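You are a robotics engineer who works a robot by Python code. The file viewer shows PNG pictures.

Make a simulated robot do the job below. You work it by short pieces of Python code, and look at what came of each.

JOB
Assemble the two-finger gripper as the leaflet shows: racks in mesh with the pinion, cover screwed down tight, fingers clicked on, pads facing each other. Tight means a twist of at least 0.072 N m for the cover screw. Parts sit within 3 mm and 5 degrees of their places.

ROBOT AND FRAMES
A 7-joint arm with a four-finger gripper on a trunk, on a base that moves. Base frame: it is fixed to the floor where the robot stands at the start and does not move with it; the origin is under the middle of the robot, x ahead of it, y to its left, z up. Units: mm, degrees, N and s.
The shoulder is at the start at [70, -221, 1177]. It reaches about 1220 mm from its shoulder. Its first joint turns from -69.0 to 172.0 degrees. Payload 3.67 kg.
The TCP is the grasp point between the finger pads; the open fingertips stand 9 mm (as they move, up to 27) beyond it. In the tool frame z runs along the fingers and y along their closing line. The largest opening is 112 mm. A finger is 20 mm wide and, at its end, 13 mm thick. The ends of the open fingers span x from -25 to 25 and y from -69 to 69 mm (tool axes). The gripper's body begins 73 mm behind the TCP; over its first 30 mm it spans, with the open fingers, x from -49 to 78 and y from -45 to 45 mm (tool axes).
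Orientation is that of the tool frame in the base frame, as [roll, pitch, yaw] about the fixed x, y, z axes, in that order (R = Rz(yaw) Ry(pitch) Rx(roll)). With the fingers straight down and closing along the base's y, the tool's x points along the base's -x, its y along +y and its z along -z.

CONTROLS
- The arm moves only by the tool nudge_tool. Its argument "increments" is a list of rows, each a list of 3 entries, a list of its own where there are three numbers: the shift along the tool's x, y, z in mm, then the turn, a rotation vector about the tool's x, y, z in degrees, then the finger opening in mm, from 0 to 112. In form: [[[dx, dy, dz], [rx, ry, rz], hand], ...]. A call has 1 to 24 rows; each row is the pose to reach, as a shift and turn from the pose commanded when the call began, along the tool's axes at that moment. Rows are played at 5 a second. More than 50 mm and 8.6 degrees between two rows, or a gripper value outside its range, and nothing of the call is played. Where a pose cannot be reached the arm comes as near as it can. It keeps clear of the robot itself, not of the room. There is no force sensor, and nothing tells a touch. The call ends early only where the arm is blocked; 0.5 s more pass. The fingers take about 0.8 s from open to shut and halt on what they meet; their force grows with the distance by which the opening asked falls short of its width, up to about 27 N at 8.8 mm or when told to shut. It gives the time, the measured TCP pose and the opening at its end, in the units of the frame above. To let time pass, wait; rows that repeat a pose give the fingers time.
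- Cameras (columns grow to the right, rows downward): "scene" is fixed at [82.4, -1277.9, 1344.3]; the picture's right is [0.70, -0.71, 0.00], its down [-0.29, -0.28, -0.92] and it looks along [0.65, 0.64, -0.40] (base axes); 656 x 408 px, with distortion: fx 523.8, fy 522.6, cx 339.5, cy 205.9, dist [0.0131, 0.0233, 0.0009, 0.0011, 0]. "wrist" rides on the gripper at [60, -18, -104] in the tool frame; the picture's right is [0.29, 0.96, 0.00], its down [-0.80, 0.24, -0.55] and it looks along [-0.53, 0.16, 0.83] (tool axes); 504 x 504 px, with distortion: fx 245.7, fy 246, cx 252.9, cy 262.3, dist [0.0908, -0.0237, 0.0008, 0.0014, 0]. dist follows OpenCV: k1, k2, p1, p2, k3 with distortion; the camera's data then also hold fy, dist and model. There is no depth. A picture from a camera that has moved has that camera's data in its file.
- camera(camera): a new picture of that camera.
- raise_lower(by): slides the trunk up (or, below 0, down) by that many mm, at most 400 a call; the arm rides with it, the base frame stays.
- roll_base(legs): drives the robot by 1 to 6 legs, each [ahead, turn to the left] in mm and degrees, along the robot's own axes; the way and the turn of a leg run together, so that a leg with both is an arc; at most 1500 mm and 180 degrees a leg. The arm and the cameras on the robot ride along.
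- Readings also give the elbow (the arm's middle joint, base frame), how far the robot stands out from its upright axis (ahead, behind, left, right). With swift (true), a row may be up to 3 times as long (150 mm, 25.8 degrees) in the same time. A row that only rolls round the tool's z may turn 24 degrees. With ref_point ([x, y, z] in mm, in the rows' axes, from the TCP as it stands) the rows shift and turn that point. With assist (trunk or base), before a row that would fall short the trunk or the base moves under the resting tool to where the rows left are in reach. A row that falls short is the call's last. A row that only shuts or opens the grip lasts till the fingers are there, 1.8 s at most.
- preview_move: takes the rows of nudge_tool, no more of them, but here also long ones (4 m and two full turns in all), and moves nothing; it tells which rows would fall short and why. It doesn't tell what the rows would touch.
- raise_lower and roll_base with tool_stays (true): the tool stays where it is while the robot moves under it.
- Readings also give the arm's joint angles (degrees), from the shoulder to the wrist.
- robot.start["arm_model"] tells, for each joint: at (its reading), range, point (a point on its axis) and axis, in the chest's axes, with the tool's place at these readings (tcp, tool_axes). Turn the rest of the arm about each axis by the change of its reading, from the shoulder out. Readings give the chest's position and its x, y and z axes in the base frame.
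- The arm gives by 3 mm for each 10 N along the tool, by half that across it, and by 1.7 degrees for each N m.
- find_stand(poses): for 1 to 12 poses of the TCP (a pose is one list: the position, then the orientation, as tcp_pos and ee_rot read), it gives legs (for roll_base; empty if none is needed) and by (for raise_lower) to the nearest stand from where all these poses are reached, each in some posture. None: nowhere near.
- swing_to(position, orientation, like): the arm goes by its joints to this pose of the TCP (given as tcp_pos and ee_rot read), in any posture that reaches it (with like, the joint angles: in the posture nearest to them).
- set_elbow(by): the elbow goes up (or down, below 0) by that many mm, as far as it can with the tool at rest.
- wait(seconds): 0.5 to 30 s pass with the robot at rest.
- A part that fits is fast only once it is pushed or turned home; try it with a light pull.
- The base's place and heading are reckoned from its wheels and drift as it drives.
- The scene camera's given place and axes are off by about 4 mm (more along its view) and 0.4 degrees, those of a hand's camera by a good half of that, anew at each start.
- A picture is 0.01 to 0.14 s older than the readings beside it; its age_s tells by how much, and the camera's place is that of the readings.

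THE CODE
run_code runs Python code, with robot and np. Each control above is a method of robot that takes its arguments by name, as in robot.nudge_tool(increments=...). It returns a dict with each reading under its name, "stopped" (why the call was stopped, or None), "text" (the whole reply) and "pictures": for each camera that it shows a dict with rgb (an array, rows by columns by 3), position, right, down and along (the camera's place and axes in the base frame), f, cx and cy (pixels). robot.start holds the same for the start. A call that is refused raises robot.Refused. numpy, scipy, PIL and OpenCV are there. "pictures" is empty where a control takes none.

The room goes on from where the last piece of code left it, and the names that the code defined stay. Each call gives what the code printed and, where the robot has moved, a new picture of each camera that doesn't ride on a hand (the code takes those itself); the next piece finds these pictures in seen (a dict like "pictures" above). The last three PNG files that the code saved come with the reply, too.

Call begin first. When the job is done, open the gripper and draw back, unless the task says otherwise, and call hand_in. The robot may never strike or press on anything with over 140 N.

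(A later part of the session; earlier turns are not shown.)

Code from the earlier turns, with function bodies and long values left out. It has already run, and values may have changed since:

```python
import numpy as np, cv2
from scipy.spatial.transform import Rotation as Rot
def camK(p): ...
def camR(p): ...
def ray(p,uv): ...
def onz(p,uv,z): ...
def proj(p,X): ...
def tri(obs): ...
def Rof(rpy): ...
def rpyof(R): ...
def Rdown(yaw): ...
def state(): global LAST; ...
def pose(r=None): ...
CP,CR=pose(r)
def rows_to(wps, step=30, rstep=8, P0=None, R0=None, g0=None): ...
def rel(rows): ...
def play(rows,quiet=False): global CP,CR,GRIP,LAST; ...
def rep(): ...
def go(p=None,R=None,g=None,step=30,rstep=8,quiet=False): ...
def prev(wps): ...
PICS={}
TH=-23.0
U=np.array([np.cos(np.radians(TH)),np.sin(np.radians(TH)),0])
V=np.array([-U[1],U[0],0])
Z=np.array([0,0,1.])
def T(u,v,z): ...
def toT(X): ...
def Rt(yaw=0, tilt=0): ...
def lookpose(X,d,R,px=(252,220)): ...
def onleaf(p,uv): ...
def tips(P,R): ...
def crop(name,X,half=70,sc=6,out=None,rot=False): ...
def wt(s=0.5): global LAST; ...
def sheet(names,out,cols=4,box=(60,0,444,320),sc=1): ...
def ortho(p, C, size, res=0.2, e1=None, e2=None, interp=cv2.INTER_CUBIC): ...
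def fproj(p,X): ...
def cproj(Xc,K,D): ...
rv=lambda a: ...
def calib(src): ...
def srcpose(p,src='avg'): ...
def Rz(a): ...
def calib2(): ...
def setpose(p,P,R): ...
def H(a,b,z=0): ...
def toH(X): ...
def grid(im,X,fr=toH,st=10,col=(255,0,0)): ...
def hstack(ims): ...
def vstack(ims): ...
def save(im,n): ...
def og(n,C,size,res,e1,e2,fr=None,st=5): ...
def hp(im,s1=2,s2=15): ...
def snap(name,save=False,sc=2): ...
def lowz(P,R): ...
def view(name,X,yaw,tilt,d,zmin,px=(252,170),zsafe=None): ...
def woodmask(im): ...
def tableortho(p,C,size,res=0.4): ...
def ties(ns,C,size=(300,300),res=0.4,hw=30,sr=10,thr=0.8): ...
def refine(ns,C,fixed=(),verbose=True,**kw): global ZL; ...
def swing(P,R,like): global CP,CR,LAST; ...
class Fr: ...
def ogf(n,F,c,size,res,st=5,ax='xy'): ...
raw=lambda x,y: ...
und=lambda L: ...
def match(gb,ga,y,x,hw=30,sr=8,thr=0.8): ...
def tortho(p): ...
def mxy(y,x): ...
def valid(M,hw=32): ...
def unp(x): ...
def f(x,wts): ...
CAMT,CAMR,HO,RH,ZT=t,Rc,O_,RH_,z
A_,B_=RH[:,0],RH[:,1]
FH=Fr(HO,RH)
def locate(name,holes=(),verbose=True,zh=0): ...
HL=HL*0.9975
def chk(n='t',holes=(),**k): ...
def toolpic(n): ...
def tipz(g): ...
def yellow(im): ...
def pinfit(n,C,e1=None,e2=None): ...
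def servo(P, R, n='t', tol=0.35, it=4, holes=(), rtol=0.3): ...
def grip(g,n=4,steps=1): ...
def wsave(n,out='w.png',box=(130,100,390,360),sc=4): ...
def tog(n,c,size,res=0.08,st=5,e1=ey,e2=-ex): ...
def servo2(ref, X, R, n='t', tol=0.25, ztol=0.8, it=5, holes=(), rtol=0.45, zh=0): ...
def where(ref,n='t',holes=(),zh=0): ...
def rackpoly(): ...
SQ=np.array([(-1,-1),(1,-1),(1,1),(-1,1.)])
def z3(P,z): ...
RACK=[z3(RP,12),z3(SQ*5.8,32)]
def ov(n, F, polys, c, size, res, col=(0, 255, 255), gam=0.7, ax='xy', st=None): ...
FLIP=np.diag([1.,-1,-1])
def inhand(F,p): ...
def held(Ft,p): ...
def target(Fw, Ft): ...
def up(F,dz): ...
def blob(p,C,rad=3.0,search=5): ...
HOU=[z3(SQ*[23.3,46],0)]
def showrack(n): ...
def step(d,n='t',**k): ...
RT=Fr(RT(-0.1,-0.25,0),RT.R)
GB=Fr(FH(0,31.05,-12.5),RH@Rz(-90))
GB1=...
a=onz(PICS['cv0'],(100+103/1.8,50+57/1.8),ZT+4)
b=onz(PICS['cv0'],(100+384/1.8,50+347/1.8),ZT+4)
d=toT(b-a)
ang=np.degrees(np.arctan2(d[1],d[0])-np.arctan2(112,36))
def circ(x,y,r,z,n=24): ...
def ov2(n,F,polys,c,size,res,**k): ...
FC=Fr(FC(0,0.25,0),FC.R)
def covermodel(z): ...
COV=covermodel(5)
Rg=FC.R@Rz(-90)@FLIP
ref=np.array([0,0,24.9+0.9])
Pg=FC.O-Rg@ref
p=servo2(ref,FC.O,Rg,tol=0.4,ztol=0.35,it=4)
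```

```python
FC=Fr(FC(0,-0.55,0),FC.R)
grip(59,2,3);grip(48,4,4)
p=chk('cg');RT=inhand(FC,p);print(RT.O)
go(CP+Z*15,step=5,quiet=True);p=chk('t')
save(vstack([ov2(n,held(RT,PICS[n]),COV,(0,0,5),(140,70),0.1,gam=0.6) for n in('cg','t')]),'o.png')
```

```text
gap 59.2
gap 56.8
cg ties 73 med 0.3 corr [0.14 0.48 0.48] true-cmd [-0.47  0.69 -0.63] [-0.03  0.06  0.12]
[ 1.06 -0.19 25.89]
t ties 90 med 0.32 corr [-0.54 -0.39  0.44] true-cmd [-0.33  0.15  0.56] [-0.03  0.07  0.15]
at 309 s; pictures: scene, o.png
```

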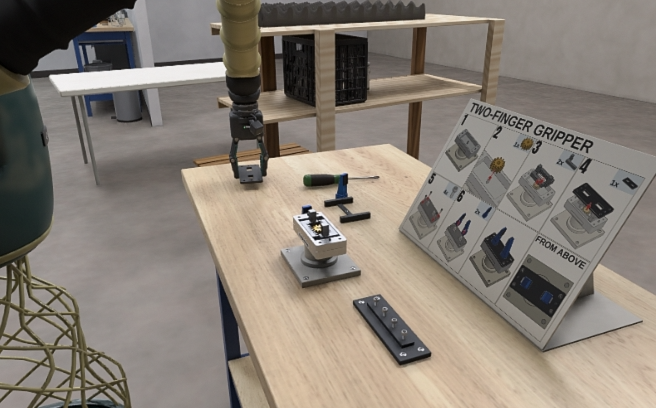

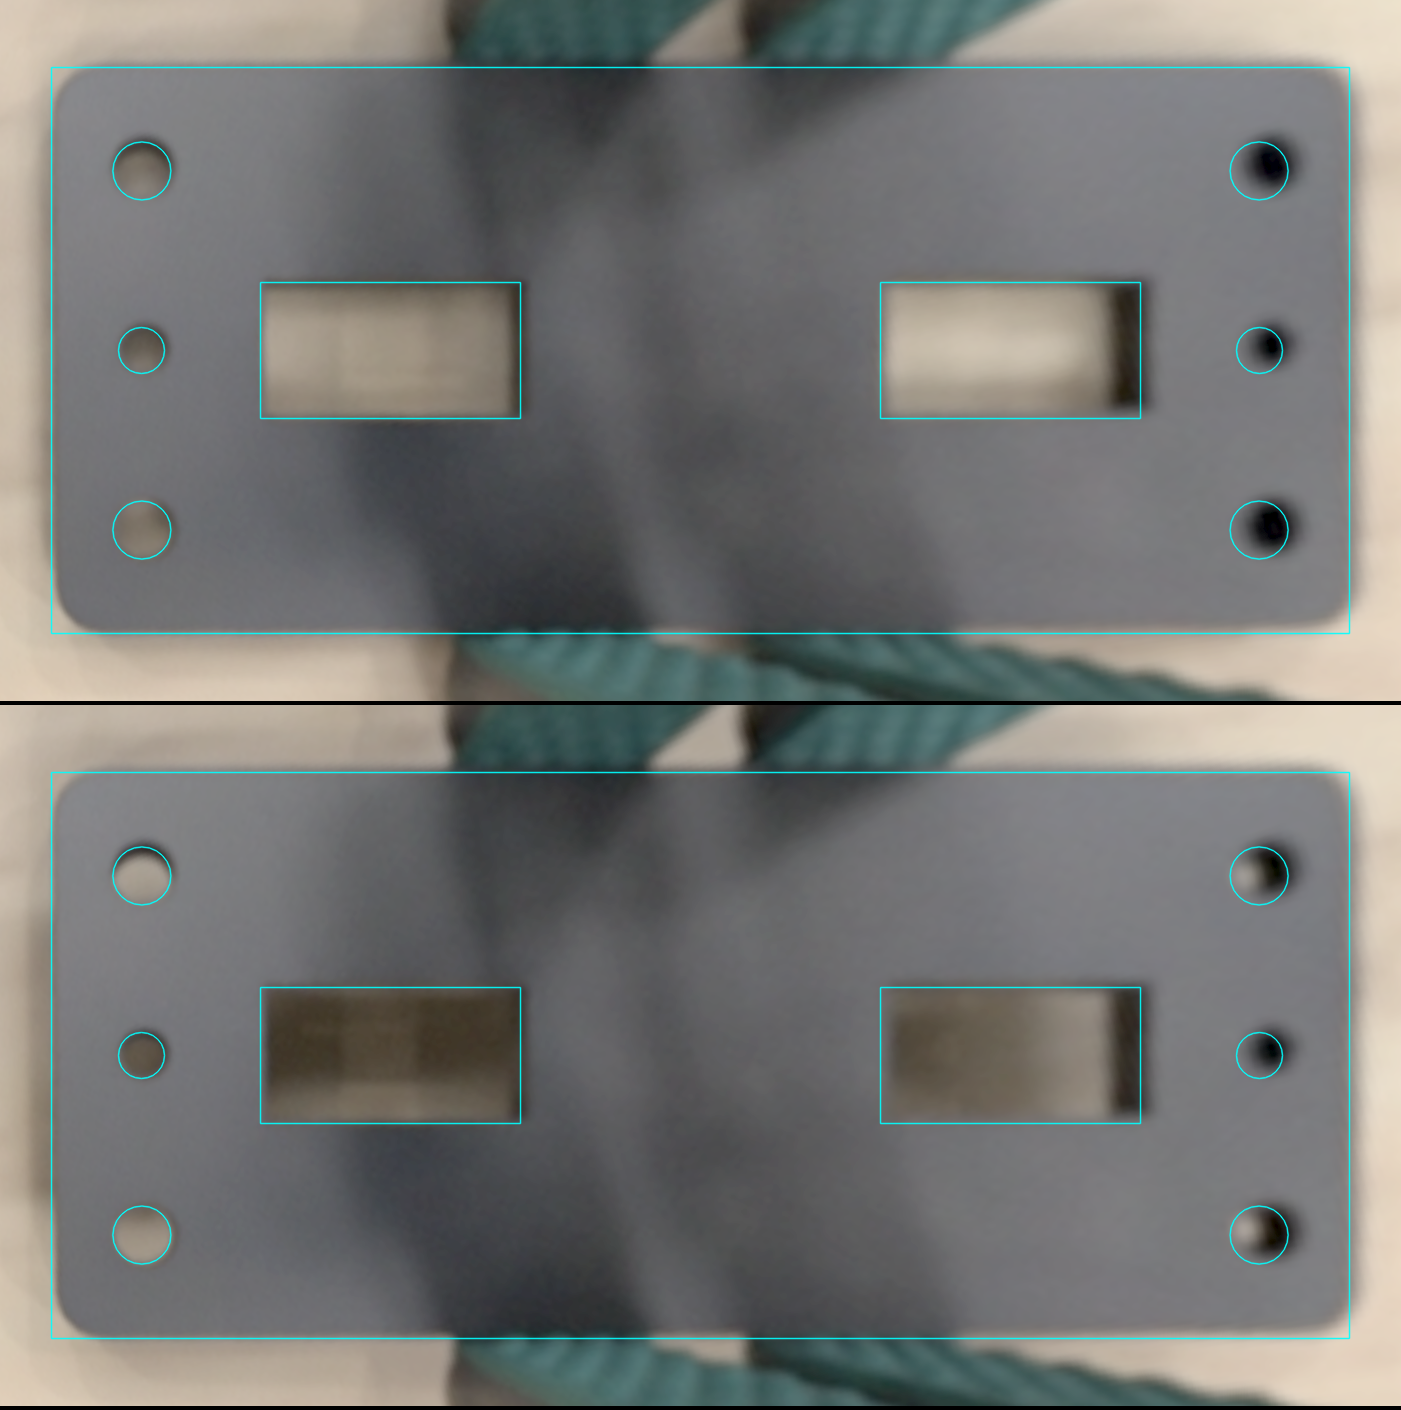

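```python
RT=Fr(RT(-0.25,0.1,0.4),RT.R@Rz(0.2))
GB=FH
P,R=target(up(GB,50),RT)
go(np.r_[CP[:2],1040],quiet=True);go(np.r_[P[:2],1040],R,step=25);go(P)
ref=RT.O
servo2(ref,up(GB,32).O,R,tol=0.6,rtol=0.15)
go(CP-Z*9,step=4,quiet=True)
p=servo2(ref,up(GB,22.5).O,R,tol=0.3,rtol=0.25)
def showcov(n):
    p=PICS[n];F=held(RT,p);print('cover in housing frame',GB.inv(F.O),np.degrees(Rot.from_matrix(GB.R.T@F.R).as_rotvec()))
    return ov2(n,F,COV,(0,0,5),(140,70),0.1,gam=0.7)
save(showcov('t'),'o.png')
```

```text
tcp [ 654.  -660.9 1041.8] err [-1.37 -1.17  1.8 ] rot err [-0.35  0.1   0.12] gap 56.8 q [143.5, 54.8, 32.6, 116.6, -68.4, -70.5, -47.1]
tcp [ 652.7 -661.  1012.1] err [-2.67 -1.27  0.08] rot err [-0.22  0.16  0.02] gap 56.8 q [141.6, 54.5, 31.4, 117.0, -70.1, -67.6, -46.4]
servo 2 left [-0.18  0.11  0.4 ] [-0.13  0.07 -0.06]
servo 5 left [ 0.77 -0.42 -0.06] [ 0.14 -0.09 -0.06]
cover in housing frame [-0.77  0.41 22.56] [-0.14  0.09  0.06]
at 320 s; pictures: scene, o.png
```

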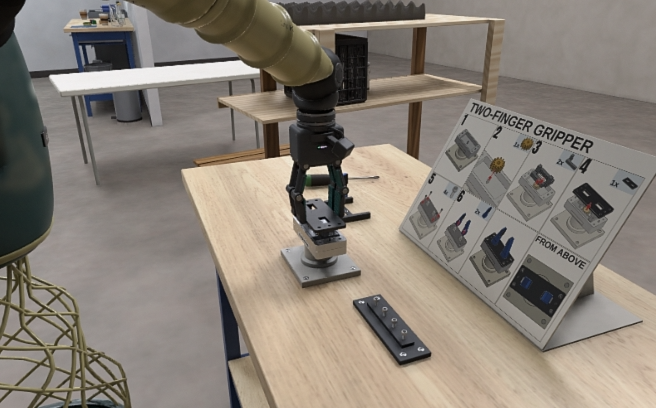

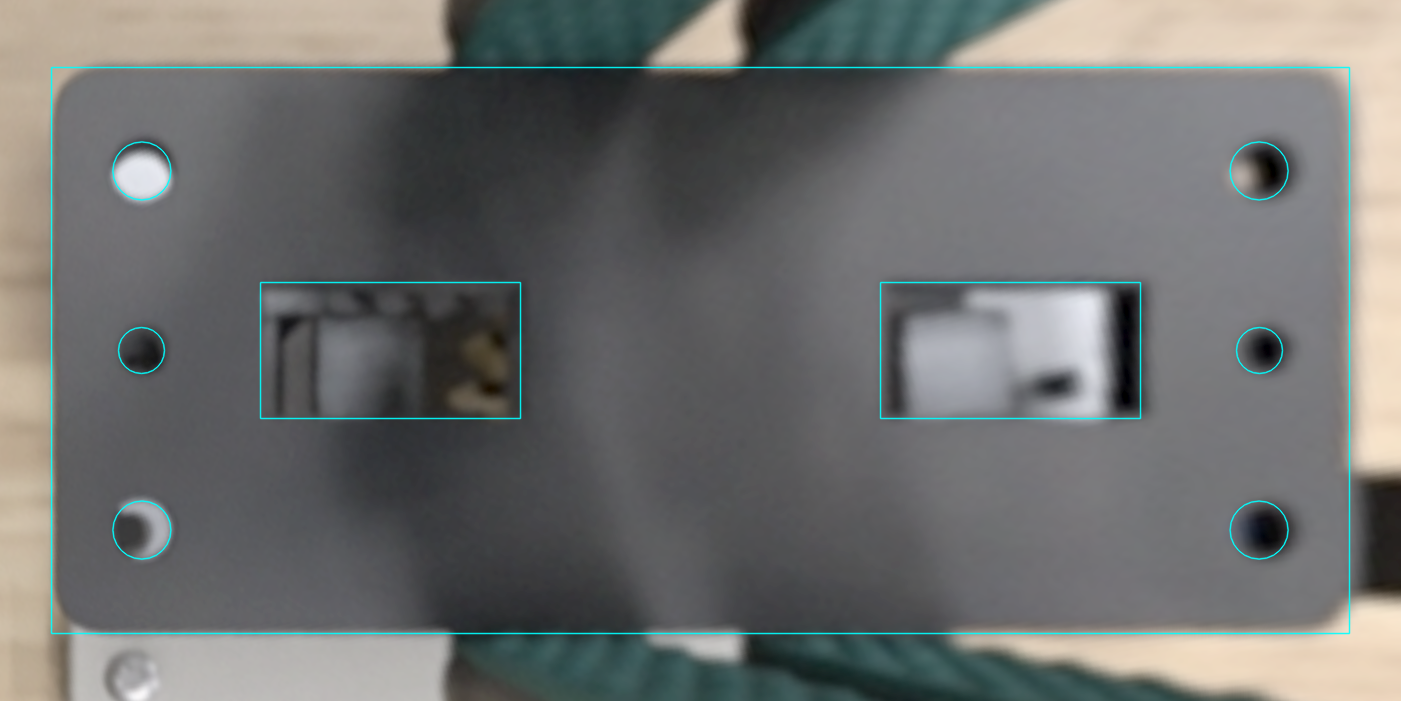

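```python
def descend(zend,dz=1.5,gain=0.5,aim=(0,0),block=1.3,maxn=40,ref=None,hold=0.6,zgate=None,quiet=False):
    ref=RT.O if ref is None else ref
    p=chk('t',verbose=False);a=GB.inv(p['P']+p['R']@ref);c=GB.inv(CP+CR@ref);off0=min(a[2]-c[2],0.3);w_=0
    for i in range(maxn):
        e=np.array(aim)-a[:2]
        if a[2]<=zend+0.3:return True
        d=-min(dz,a[2]-zend)
        if zgate is not None and a[2]>zgate and a[2]+d<zgate+.8 and np.abs(e).max()>hold and w_<5: d=0;w_+=1
        go(CP+GB.R@np.r_[gain*e,d],step=1.5,quiet=True)
        p=chk('t',verbose=False);a=GB.inv(p['P']+p['R']@ref);c=GB.inv(CP+CR@ref)
        if not quiet:print('true',a,'cmd',c,'rot',np.degrees(Rot.from_matrix(GB.R.T@p['R']@RT.R).as_rotvec()),p['gap'])
        if a[2]-c[2]>off0+block: print('blocked at',a);return False
descend(6,dz=2,zgate=19.5,hold=0.45);save(showcov('t'),'o.png')
```

```text
true [-0.5  -0.25 20.87] cmd [ 0.06  0.21 21.35] rot [-0.14  0.1   0.07] 56.8
true [ 0.34 -0.05 19.92] cmd [ 0.31  0.33 21.35] rot [-0.14  0.11  0.06] 56.8
true [-0.55  0.37 18.29] cmd [ 0.14  0.36 19.35] rot [-0.15  0.08  0.06] 56.8
true [ 0.65 -0.02 16.14] cmd [ 0.42  0.17 17.35] rot [-0.13  0.11  0.07] 56.8
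true [ 0.69 -0.14 14.51] cmd [ 0.09  0.19 15.35] rot [-0.09  0.1   0.06] 56.8
true [-0.45  0.35 12.74] cmd [-0.26  0.25 13.35] rot [-0.13  0.08  0.05] 56.8
true [-0.06 -0.64 10.37] cmd [-0.03  0.08 11.35] rot [-0.1   0.12  0.06] 56.8
true [ 0.54 -0.32  8.63] cmd [0.   0.4  9.35] rot [-0.12  0.1   0.07] 56.8
true [-0.58  0.14  6.98] cmd [-0.27  0.56  7.35] rot [-0.12  0.09  0.06] 56.8
true [-0.04  0.35  6.15] cmd [0.02 0.49 6.37] rot [-0.13  0.12  0.07] 56.8
cover in housing frame [-0.04  0.35  6.15] [-0.13  0.12  0.07]
at 326 s; pictures: scene, o.png
```

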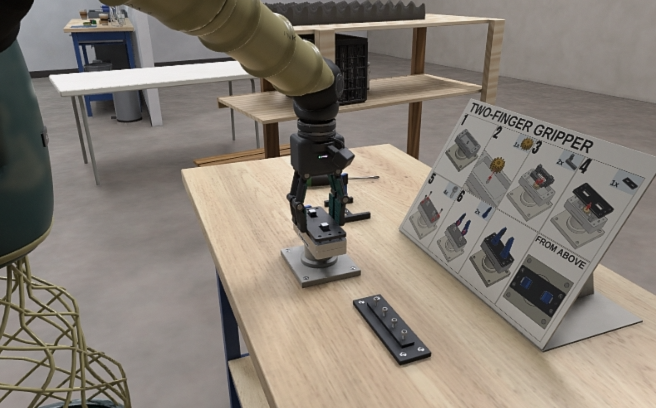

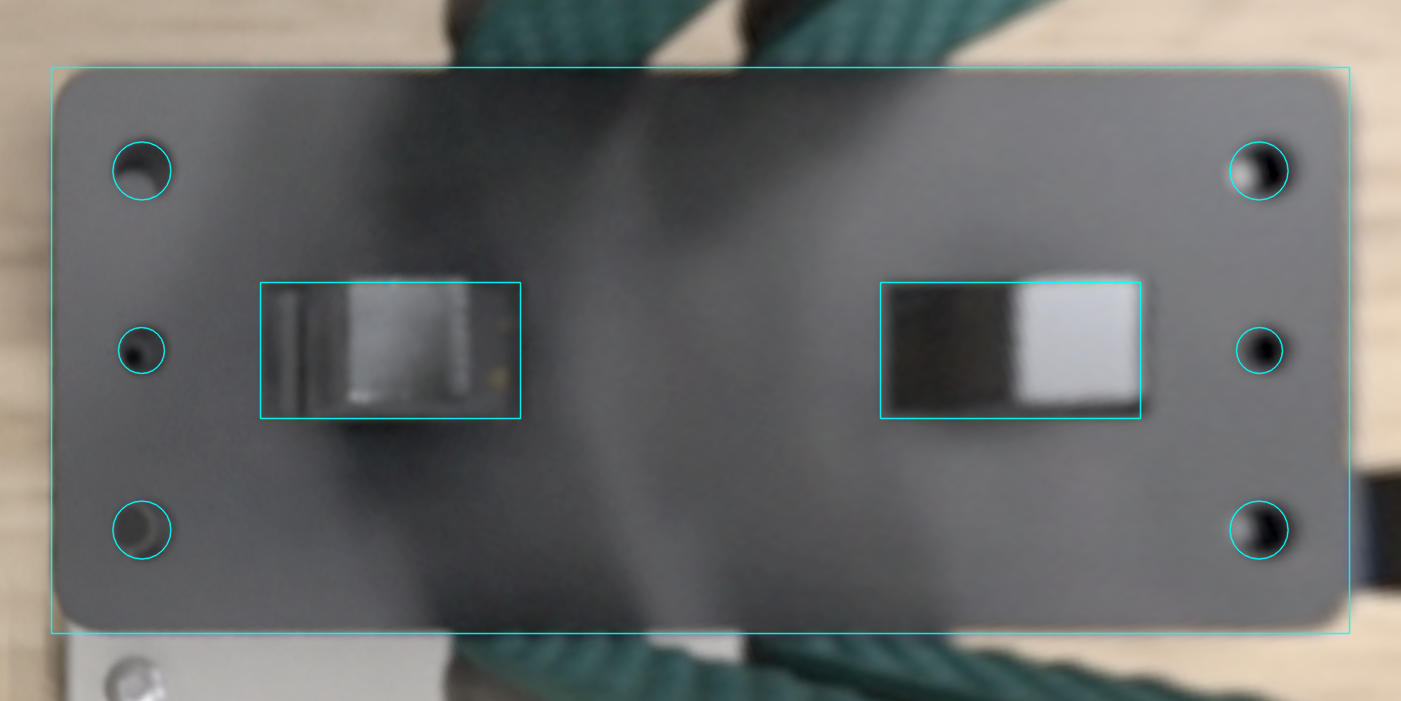

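```python
descend(-0.5,dz=1.2,gain=0.35,zgate=4.2,hold=0.4,maxn=14);save(showcov('t'),'o.png')
```

```text
true [-0.53 -0.    4.78] cmd [0.04 0.37 5.17] rot [-0.11  0.03  0.05] 56.8
true [-0.56 -0.16  4.51] cmd [0.23 0.37 5.17] rot [-0.07  0.04  0.  ] 56.8
true [0.04 0.11 4.71] cmd [0.42 0.42 5.17] rot [-0.11  0.09  0.08] 56.8
true [-0.42 -0.29  2.94] cmd [0.41 0.39 3.97] rot [-0.09 -0.01  0.  ] 56.8
true [ 0.14 -0.07  1.89] cmd [0.55 0.49 2.77] rot [-0.16  0.14  0.04] 56.8
true [-0.04 -0.09  1.02] cmd [0.51 0.51 1.57] rot [-0.19  0.03  0.05] 56.8
true [-0.12 -0.05  0.83] cmd [0.52 0.54 0.37] rot [-0.08 -0.03  0.04] 56.8
true [ 0.09 -0.07  0.79] cmd [ 0.57  0.56 -0.83] rot [-0.17 -0.02  0.06] 56.8
blocked at [ 0.09 -0.07  0.79]
cover in housing frame [ 0.09 -0.07  0.79] [-0.17 -0.02  0.06]
at 330 s; pictures: scene, o.png
```

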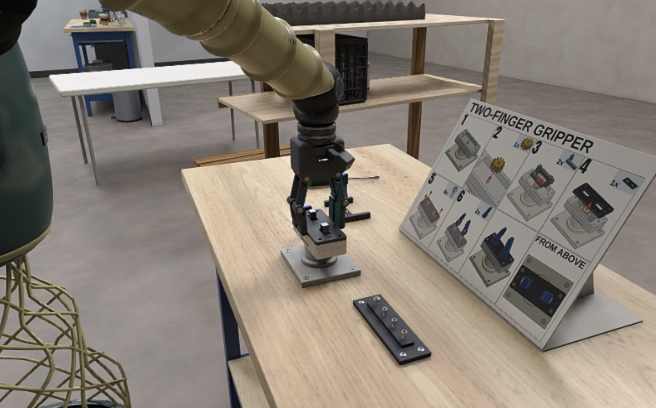

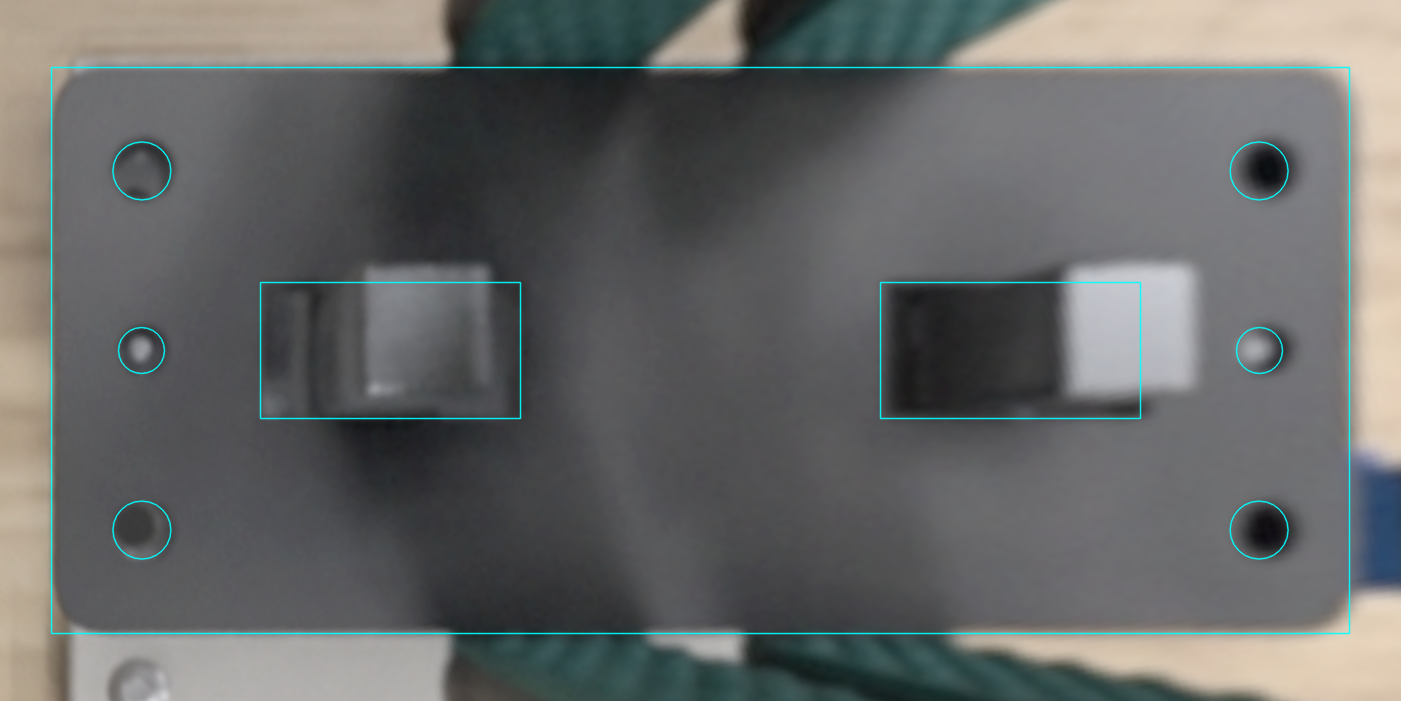

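```python
go(CP+Z*1.0,quiet=True);grip(68,3,4);wt();go(CP+Z*40,step=10,quiet=True);go(g=112,quiet=True)
view('k0',FH(0,0,5),0,-8,160,975,zsafe=1010);locate('k0')
view('k1',FH(0,0,0),0,22,160,975);locate('k1')
save(vstack([ov2('k0',FH,COV,(0,0,5),(140,70),0.1),ov2('k1',FH,COV,(0,0,5),(140,70),0.1)]),'o.png')
save(og('k1',FH(-28.3,0,0),(140,30),0.1,-B_,-Z,FH.inv),'o2.png')
```

```text
gap 67.8
k0 [ 893.67 -346.52  988.38] [139.9, 41.5, 22.7, 108.5, -54.4, -62.7, 32.7]
k0 ties 347 med 0.28 corr [ 0.51  0.26 -0.13] true-cmd [-0.93 -0.17 -1.05] [ 0.11  0.17 -0.05]
k1 [ 866.09 -346.52  993.64] [154.1, 43.1, 9.4, 128.0, -91.9, -34.9, 63.6]
k1 ties 107 med 0.33 corr [0.38 0.17 0.18] true-cmd [-0.75  0.42  0.15] [-0.07 -0.12 -0.06]
at 341 s; pictures: scene, o.png, o2.png
```

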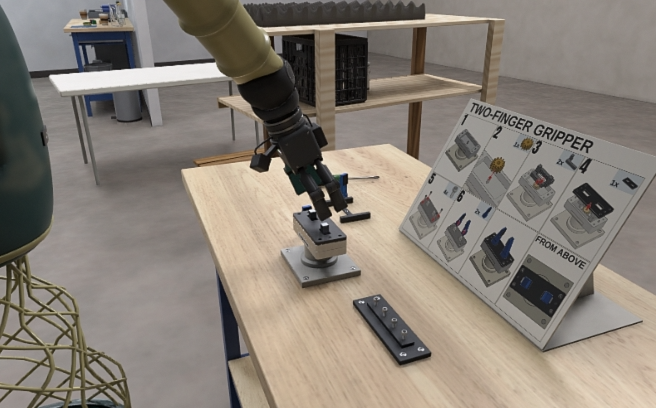

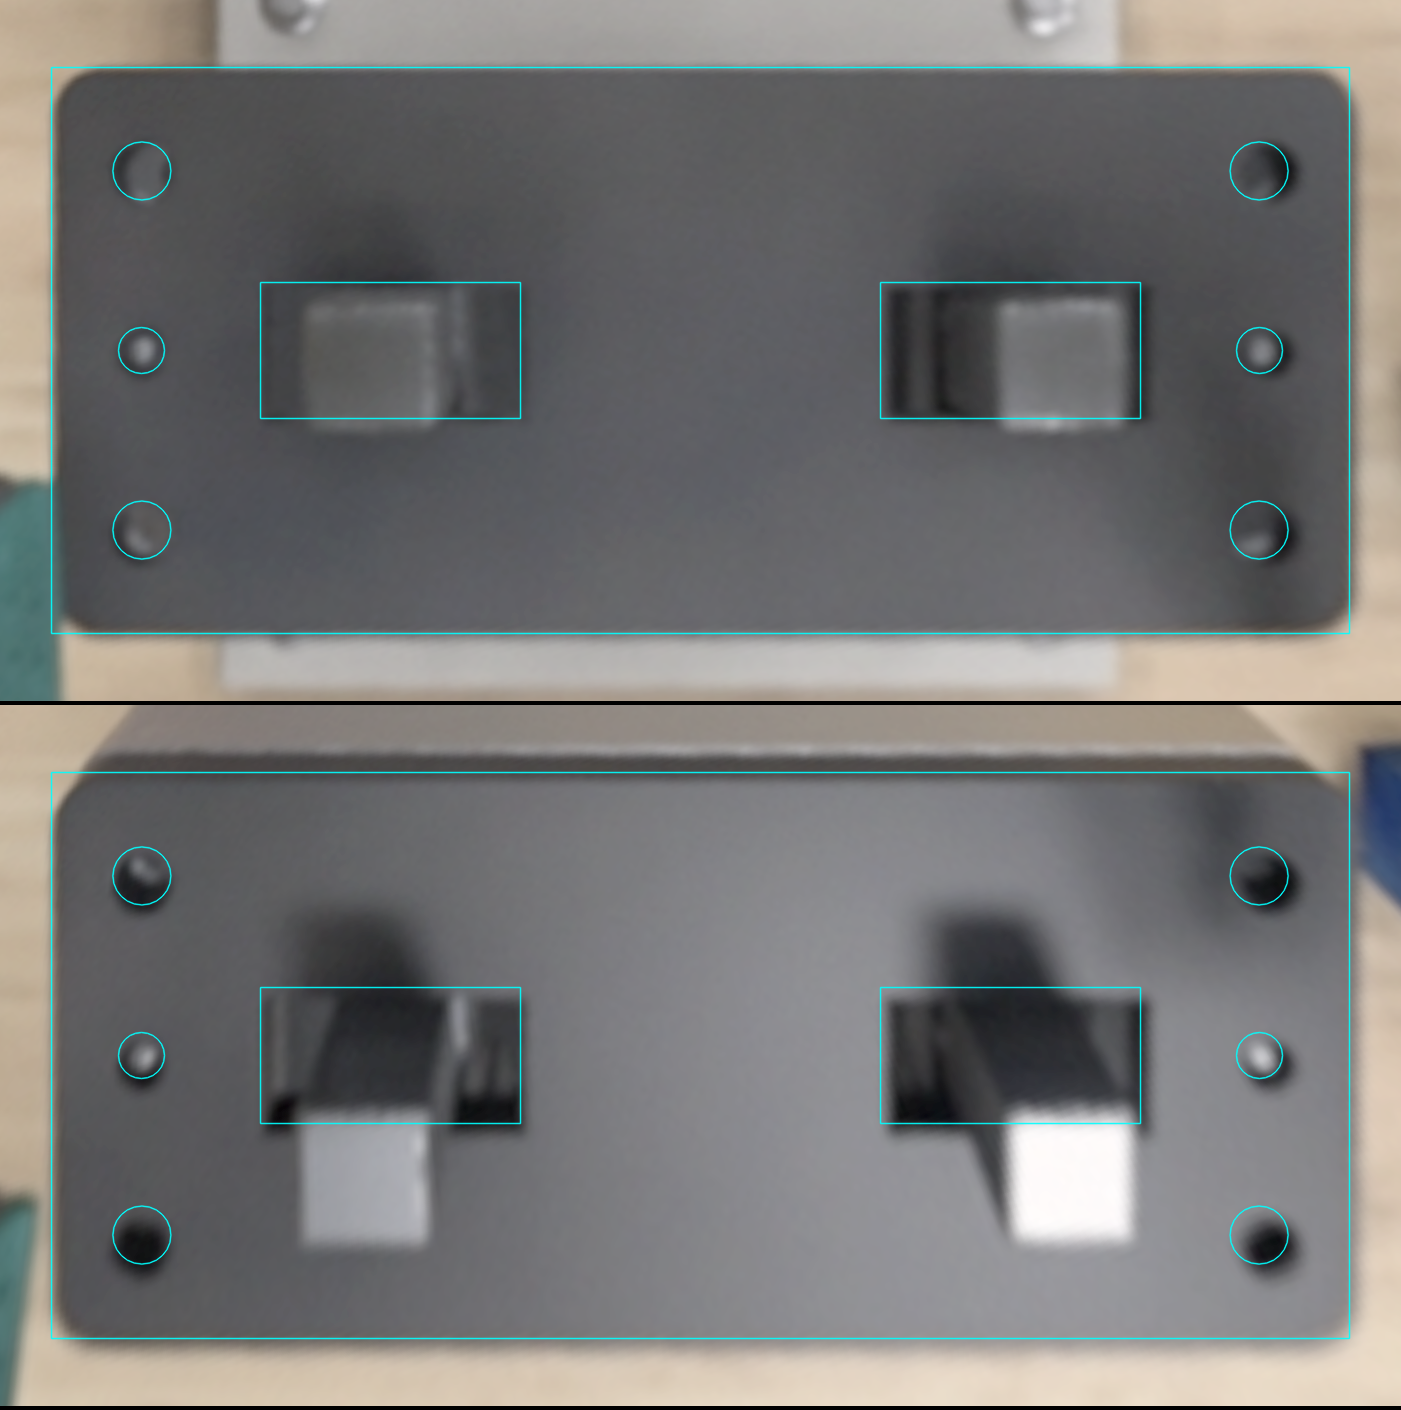

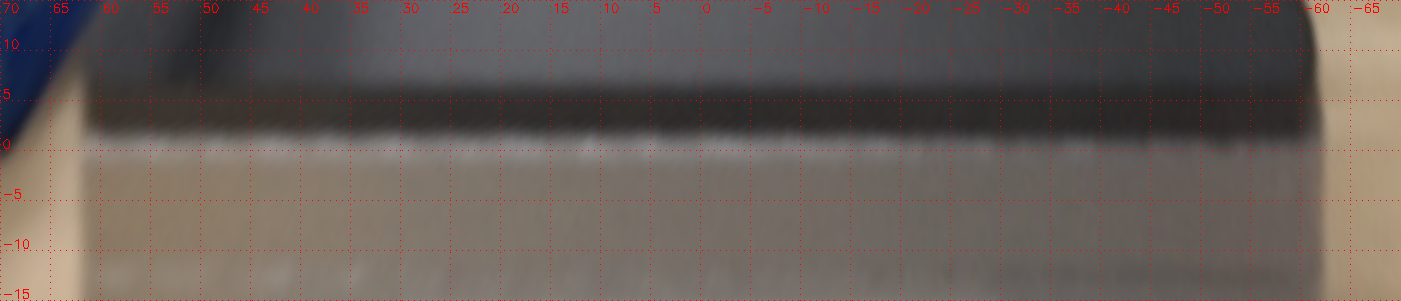

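```python
go(CP+Z*20,Rt(0,0),quiet=True)
view('k2',FH(0,-50,2),70,50,135,966,px=(252,215),zsafe=1020);locate('k2')
go(CP+Z*20,Rt(70,0),quiet=True);go(None,Rt(0,0),quiet=True)
view('k3',FH(0,50,2),-70,50,135,966,px=(252,215),zsafe=1020);locate('k3')
save(vstack([ov2('k2',FH,COV,(0,0,5),(140,70),0.1),ov2('k3',FH,COV,(0,0,5),(140,70),0.1)]),'o.png')
save(vstack([hstack([og('k2',FH(0,-65,-2),(70,26),0.1,A_,-Z,FH.inv),og('k3',FH(0,65,-2),(70,26),0.1,-A_,-Z,FH.inv)])]),'o2.png')
sheet(['k2','k3'],'sheet.png',2,box=(100,60,400,340),sc=2.6)
```

```text
k2 [ 857.11 -409.04  991.58] [146.5, 84.6, 25.2, 113.1, -44.4, -49.7, -64.9]
k2 ties 98 med 0.44 corr [0.15 0.13 0.16] true-cmd [-1.67 -0.63  0.56] [ 0.17 -0.09 -0.18]
k3 [ 859.44 -294.52  991.58] [145.5, -12.2, 4.5, 126.3, -80.8, -42.5, 155.1]
k3 ties 70 med 0.38 corr [-0.01  0.54  0.11] true-cmd [-0.8  -0.36 -0.17] [-0.02 -0.02 -0.18]
at 353 s; pictures: scene, o.png, o2.png, sheet.png
```

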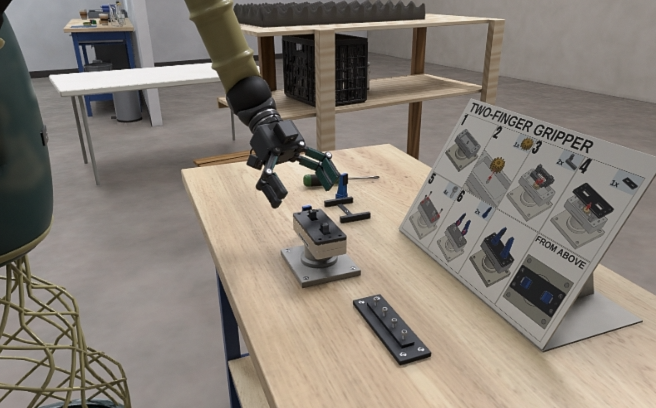

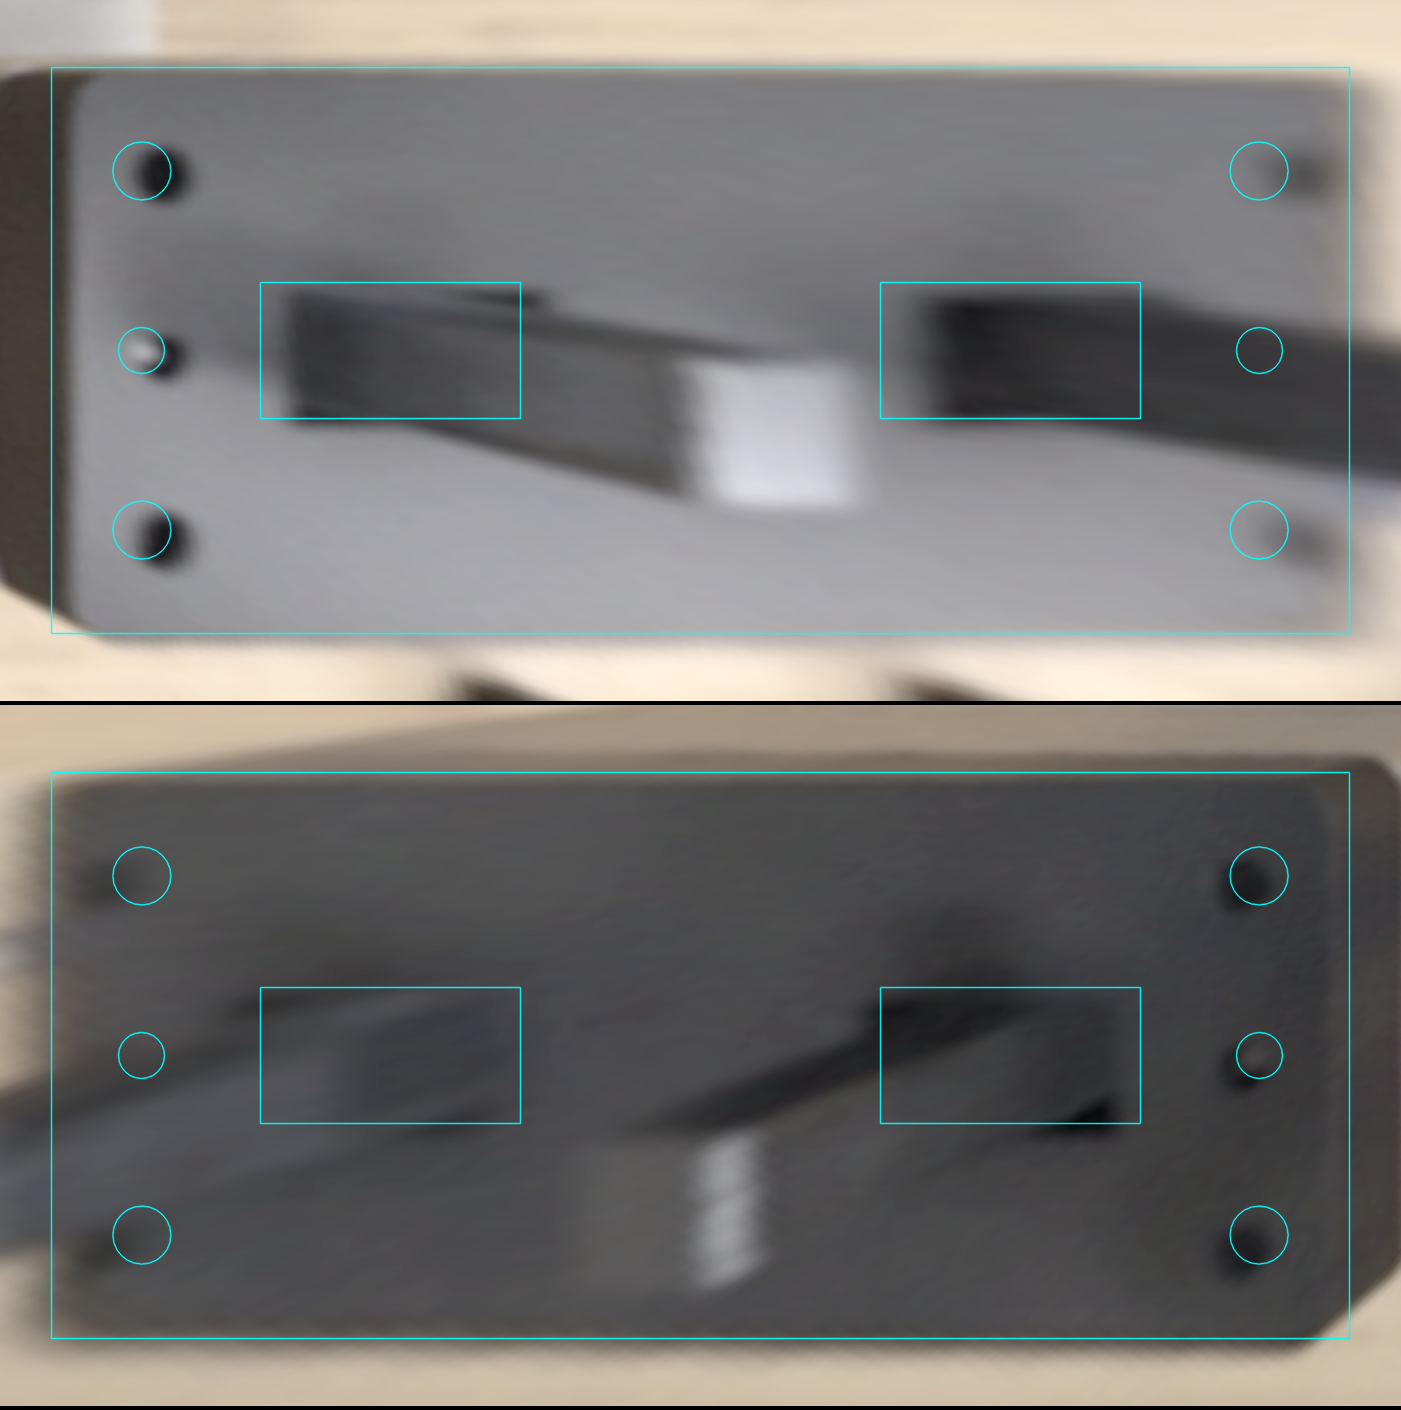

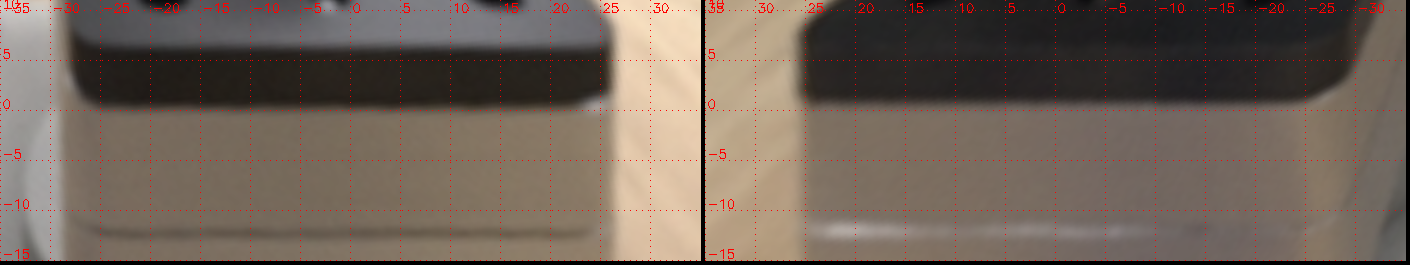

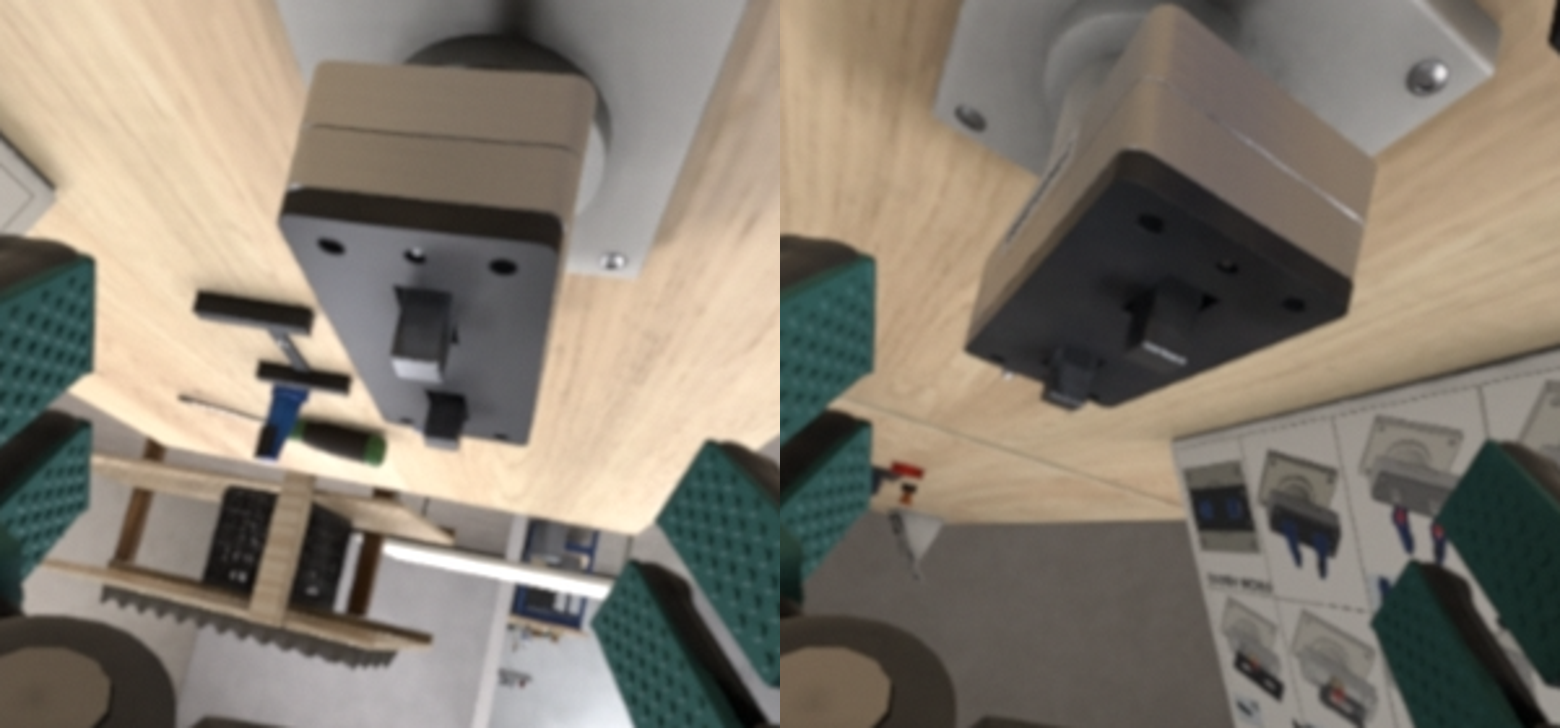

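```python
ZC=5.9
go(CP+Z*30,Rt(-70,0),quiet=True);go(T(800,-520,1040),Rt(0,0),8.5)
go(T(800,-520,ZT+32),step=20,quiet=True)
for i in range(9):
    p=chk('t',verbose=False);print(round(p['P'][2]-ZT,2),round(CP[2]-ZT,2),p['gap'],np.degrees(toT(Rot.from_matrix(p['R']@Rt().T).as_rotvec())))
    if p['P'][2]-CP[2]>1.8 and i>2:break
    go(CP-Z*(2.5 if i==0 else 1),quiet=True)
go(CP+Z*60,step=15)
save(vstack([og(n,T(889.8,-572,886.2),(130,20),0.1,-V,-U,toT) for n in('s3','s0','s2','s4')]),'o.png')
```

```text
tcp [ 532.8 -790.7 1039.6] err [-0.42  0.55 -0.4 ] rot err [ 0.28 -0.12  0.  ] gap 8.2 q [169.2, 62.6, 2.6, 115.8, -68.5, -70.7, 25.2]
31.53 32.0 8.2 [ 0.29  0.09 -0.16]
29.52 29.5 8.2 [ 0.28  0.06 -0.11]
28.1 28.5 8.2 [ 0.27  0.01 -0.11]
27.39 27.5 8.2 [ 0.28  0.06 -0.12]
26.37 26.5 8.2 [ 0.25  0.06 -0.12]
25.94 25.5 8.2 [ 0.24 -0.03 -0.1 ]
25.94 24.5 8.2 [ 0.18 -0.03 -0.13]
25.92 23.5 7.5 [ 0.09 -0.02 -0.09]
tcp [ 531.2 -791.4  942.9] err [-2.02 -0.15 -0.93] rot err [ 0.37 -0.16  0.  ] gap 7.9 q [160.2, 64.2, 2.0, 116.7, -74.9, -62.6, 27.8]
at 365 s; pictures: scene, o.png
```

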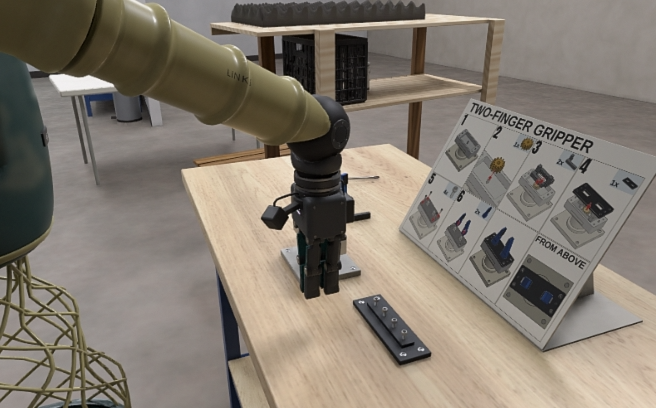

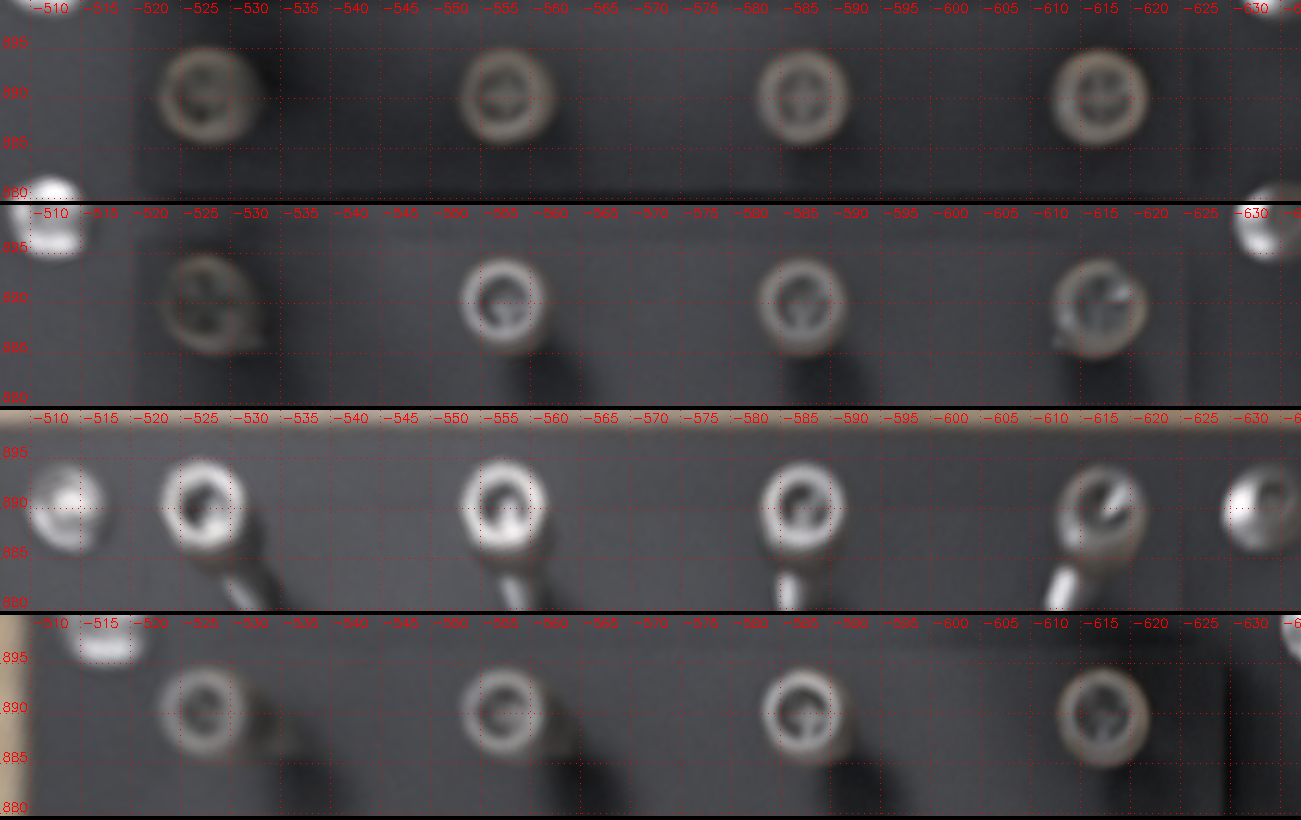

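```python
go(T(800,-520,1120),quiet=True);swing(T(800,-520,1120),Rt(0,0),[160,30,0,115,-35,-50,15])
SCR=[T(890.15,v,886.3) for v in(-527.3,-557.2,-587.15,-617.0)]
SREF=np.array([19,0,21.6])
def approach_screw(i,yaw=0):
    R=Rt(yaw,0);P=SCR[i]-R@SREF
    go(np.r_[P[:2],max(CP[2],1000)],R,17,quiet=True);go(P+Z*14,quiet=True)
    servo2(SREF,SCR[i]+Z*14,R,tol=0.7,rtol=0.25,it=3)
    go(CP-Z*14,step=5,quiet=True);p=servo2(SREF,SCR[i],R,tol=0.4,ztol=0.5,it=4)
    print('screw in tool',(SCR[i]-p['P'])@p['R']);return p
p=approach_screw(0)
save(tog('t',[19,0,21.6],(40,40),0.05),'o.png');wsave('t')
```

```text
tcp [ 533.6 -791.8 1119.7] err [ 0.38 -0.55 -0.3 ] rot err [0.13 0.05 0.1 ] gap 7.9 q [168.8, 25.9, -18.0, 113.3, -26.8, -50.4, -6.5]
servo 3 left [ 0.04 -0.49 -0.25] [ 0.02  0.09 -0.02]
servo 3 left [-0.06  0.39  0.36] [ 0.04  0.1  -0.  ]
screw in tool [19.06  0.39 21.24]
at 381 s; pictures: scene, o.png, w.png
```

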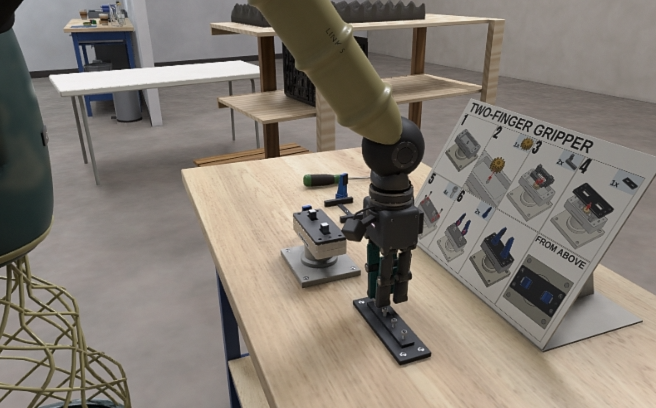

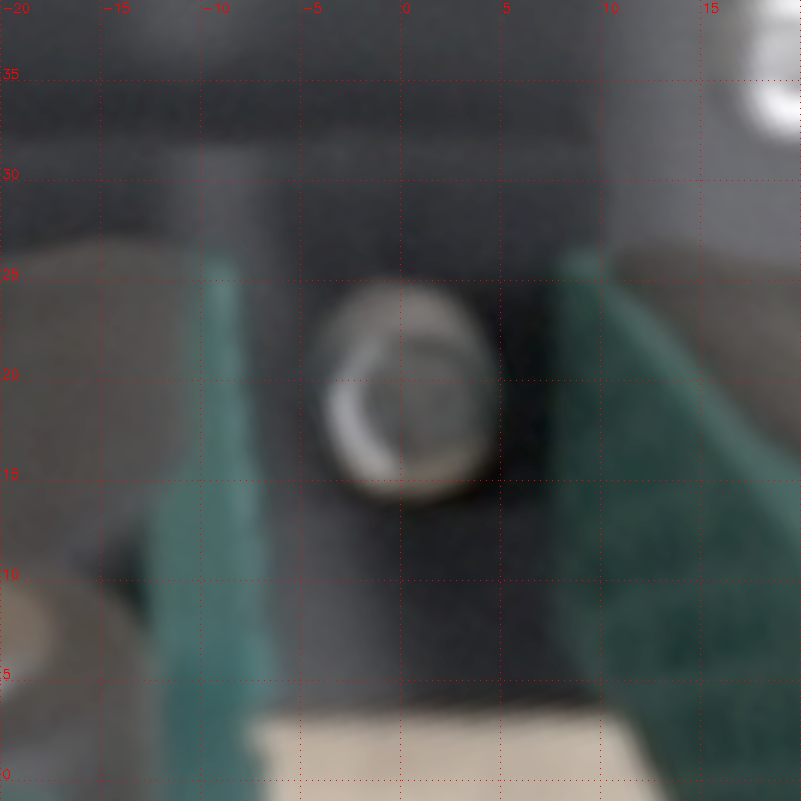

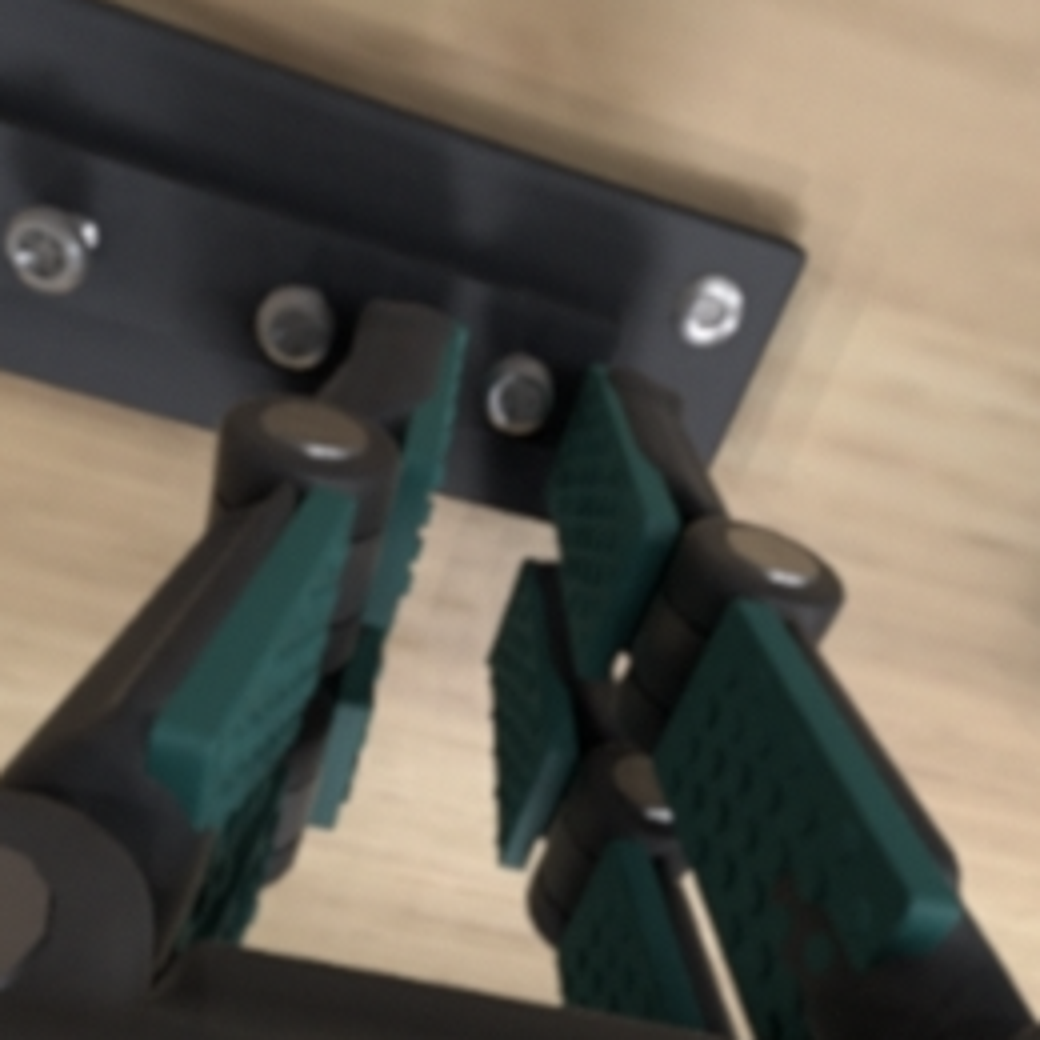

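```python
grip(11,2,2);grip(1,4,4)
p=chk('sg0');print('screw in tool',(SCR[0]-p['P'])@p['R'])
go(CP+Z*4,step=2,quiet=True);chk('sg1');go(CP+Z*16,step=3,quiet=True);chk('sg2');rep()
go(T(820,-500,1010),quiet=True);chk('sg3')
save(hstack([tog(n,[20,0,21.6],(22,30),0.05) for n in('sg0','sg1','sg2','sg3')]),'o.png')
```

```text
gap 11.2
gap 8.9
sg0 ties 139 med 0.3 corr [-0.5  -0.43 -0.06] true-cmd [-0.03 -0.51 -0.11] [ 0.08 -0.04  0.02]
screw in tool [18.69  0.01 22.08]
sg1 ties 150 med 0.3 corr [0.6  0.64 0.1 ] true-cmd [-0.08 -0.48  0.14] [ 0.08 -0.06  0.  ]
sg2 ties 188 med 0.31 corr [-0.02  0.74 -0.07] true-cmd [ 0.31 -0.14  0.28] [ 0.1  -0.06  0.02]
tcp [ 630.8 -840.9  929.4] err [ 0.05 -0.84  0.9 ] rot err [ 0.05 -0.13  0.  ] gap 8.9 q [142.4, 29.0, -10.3, 101.8, -26.2, -37.2, -5.6]
sg3 ties 224 med 0.36 corr [0.43 0.68 0.41] true-cmd [0.2  1.06 0.92] [ 0.02 -0.23  0.02]
at 388 s; pictures: scene, o.png
```

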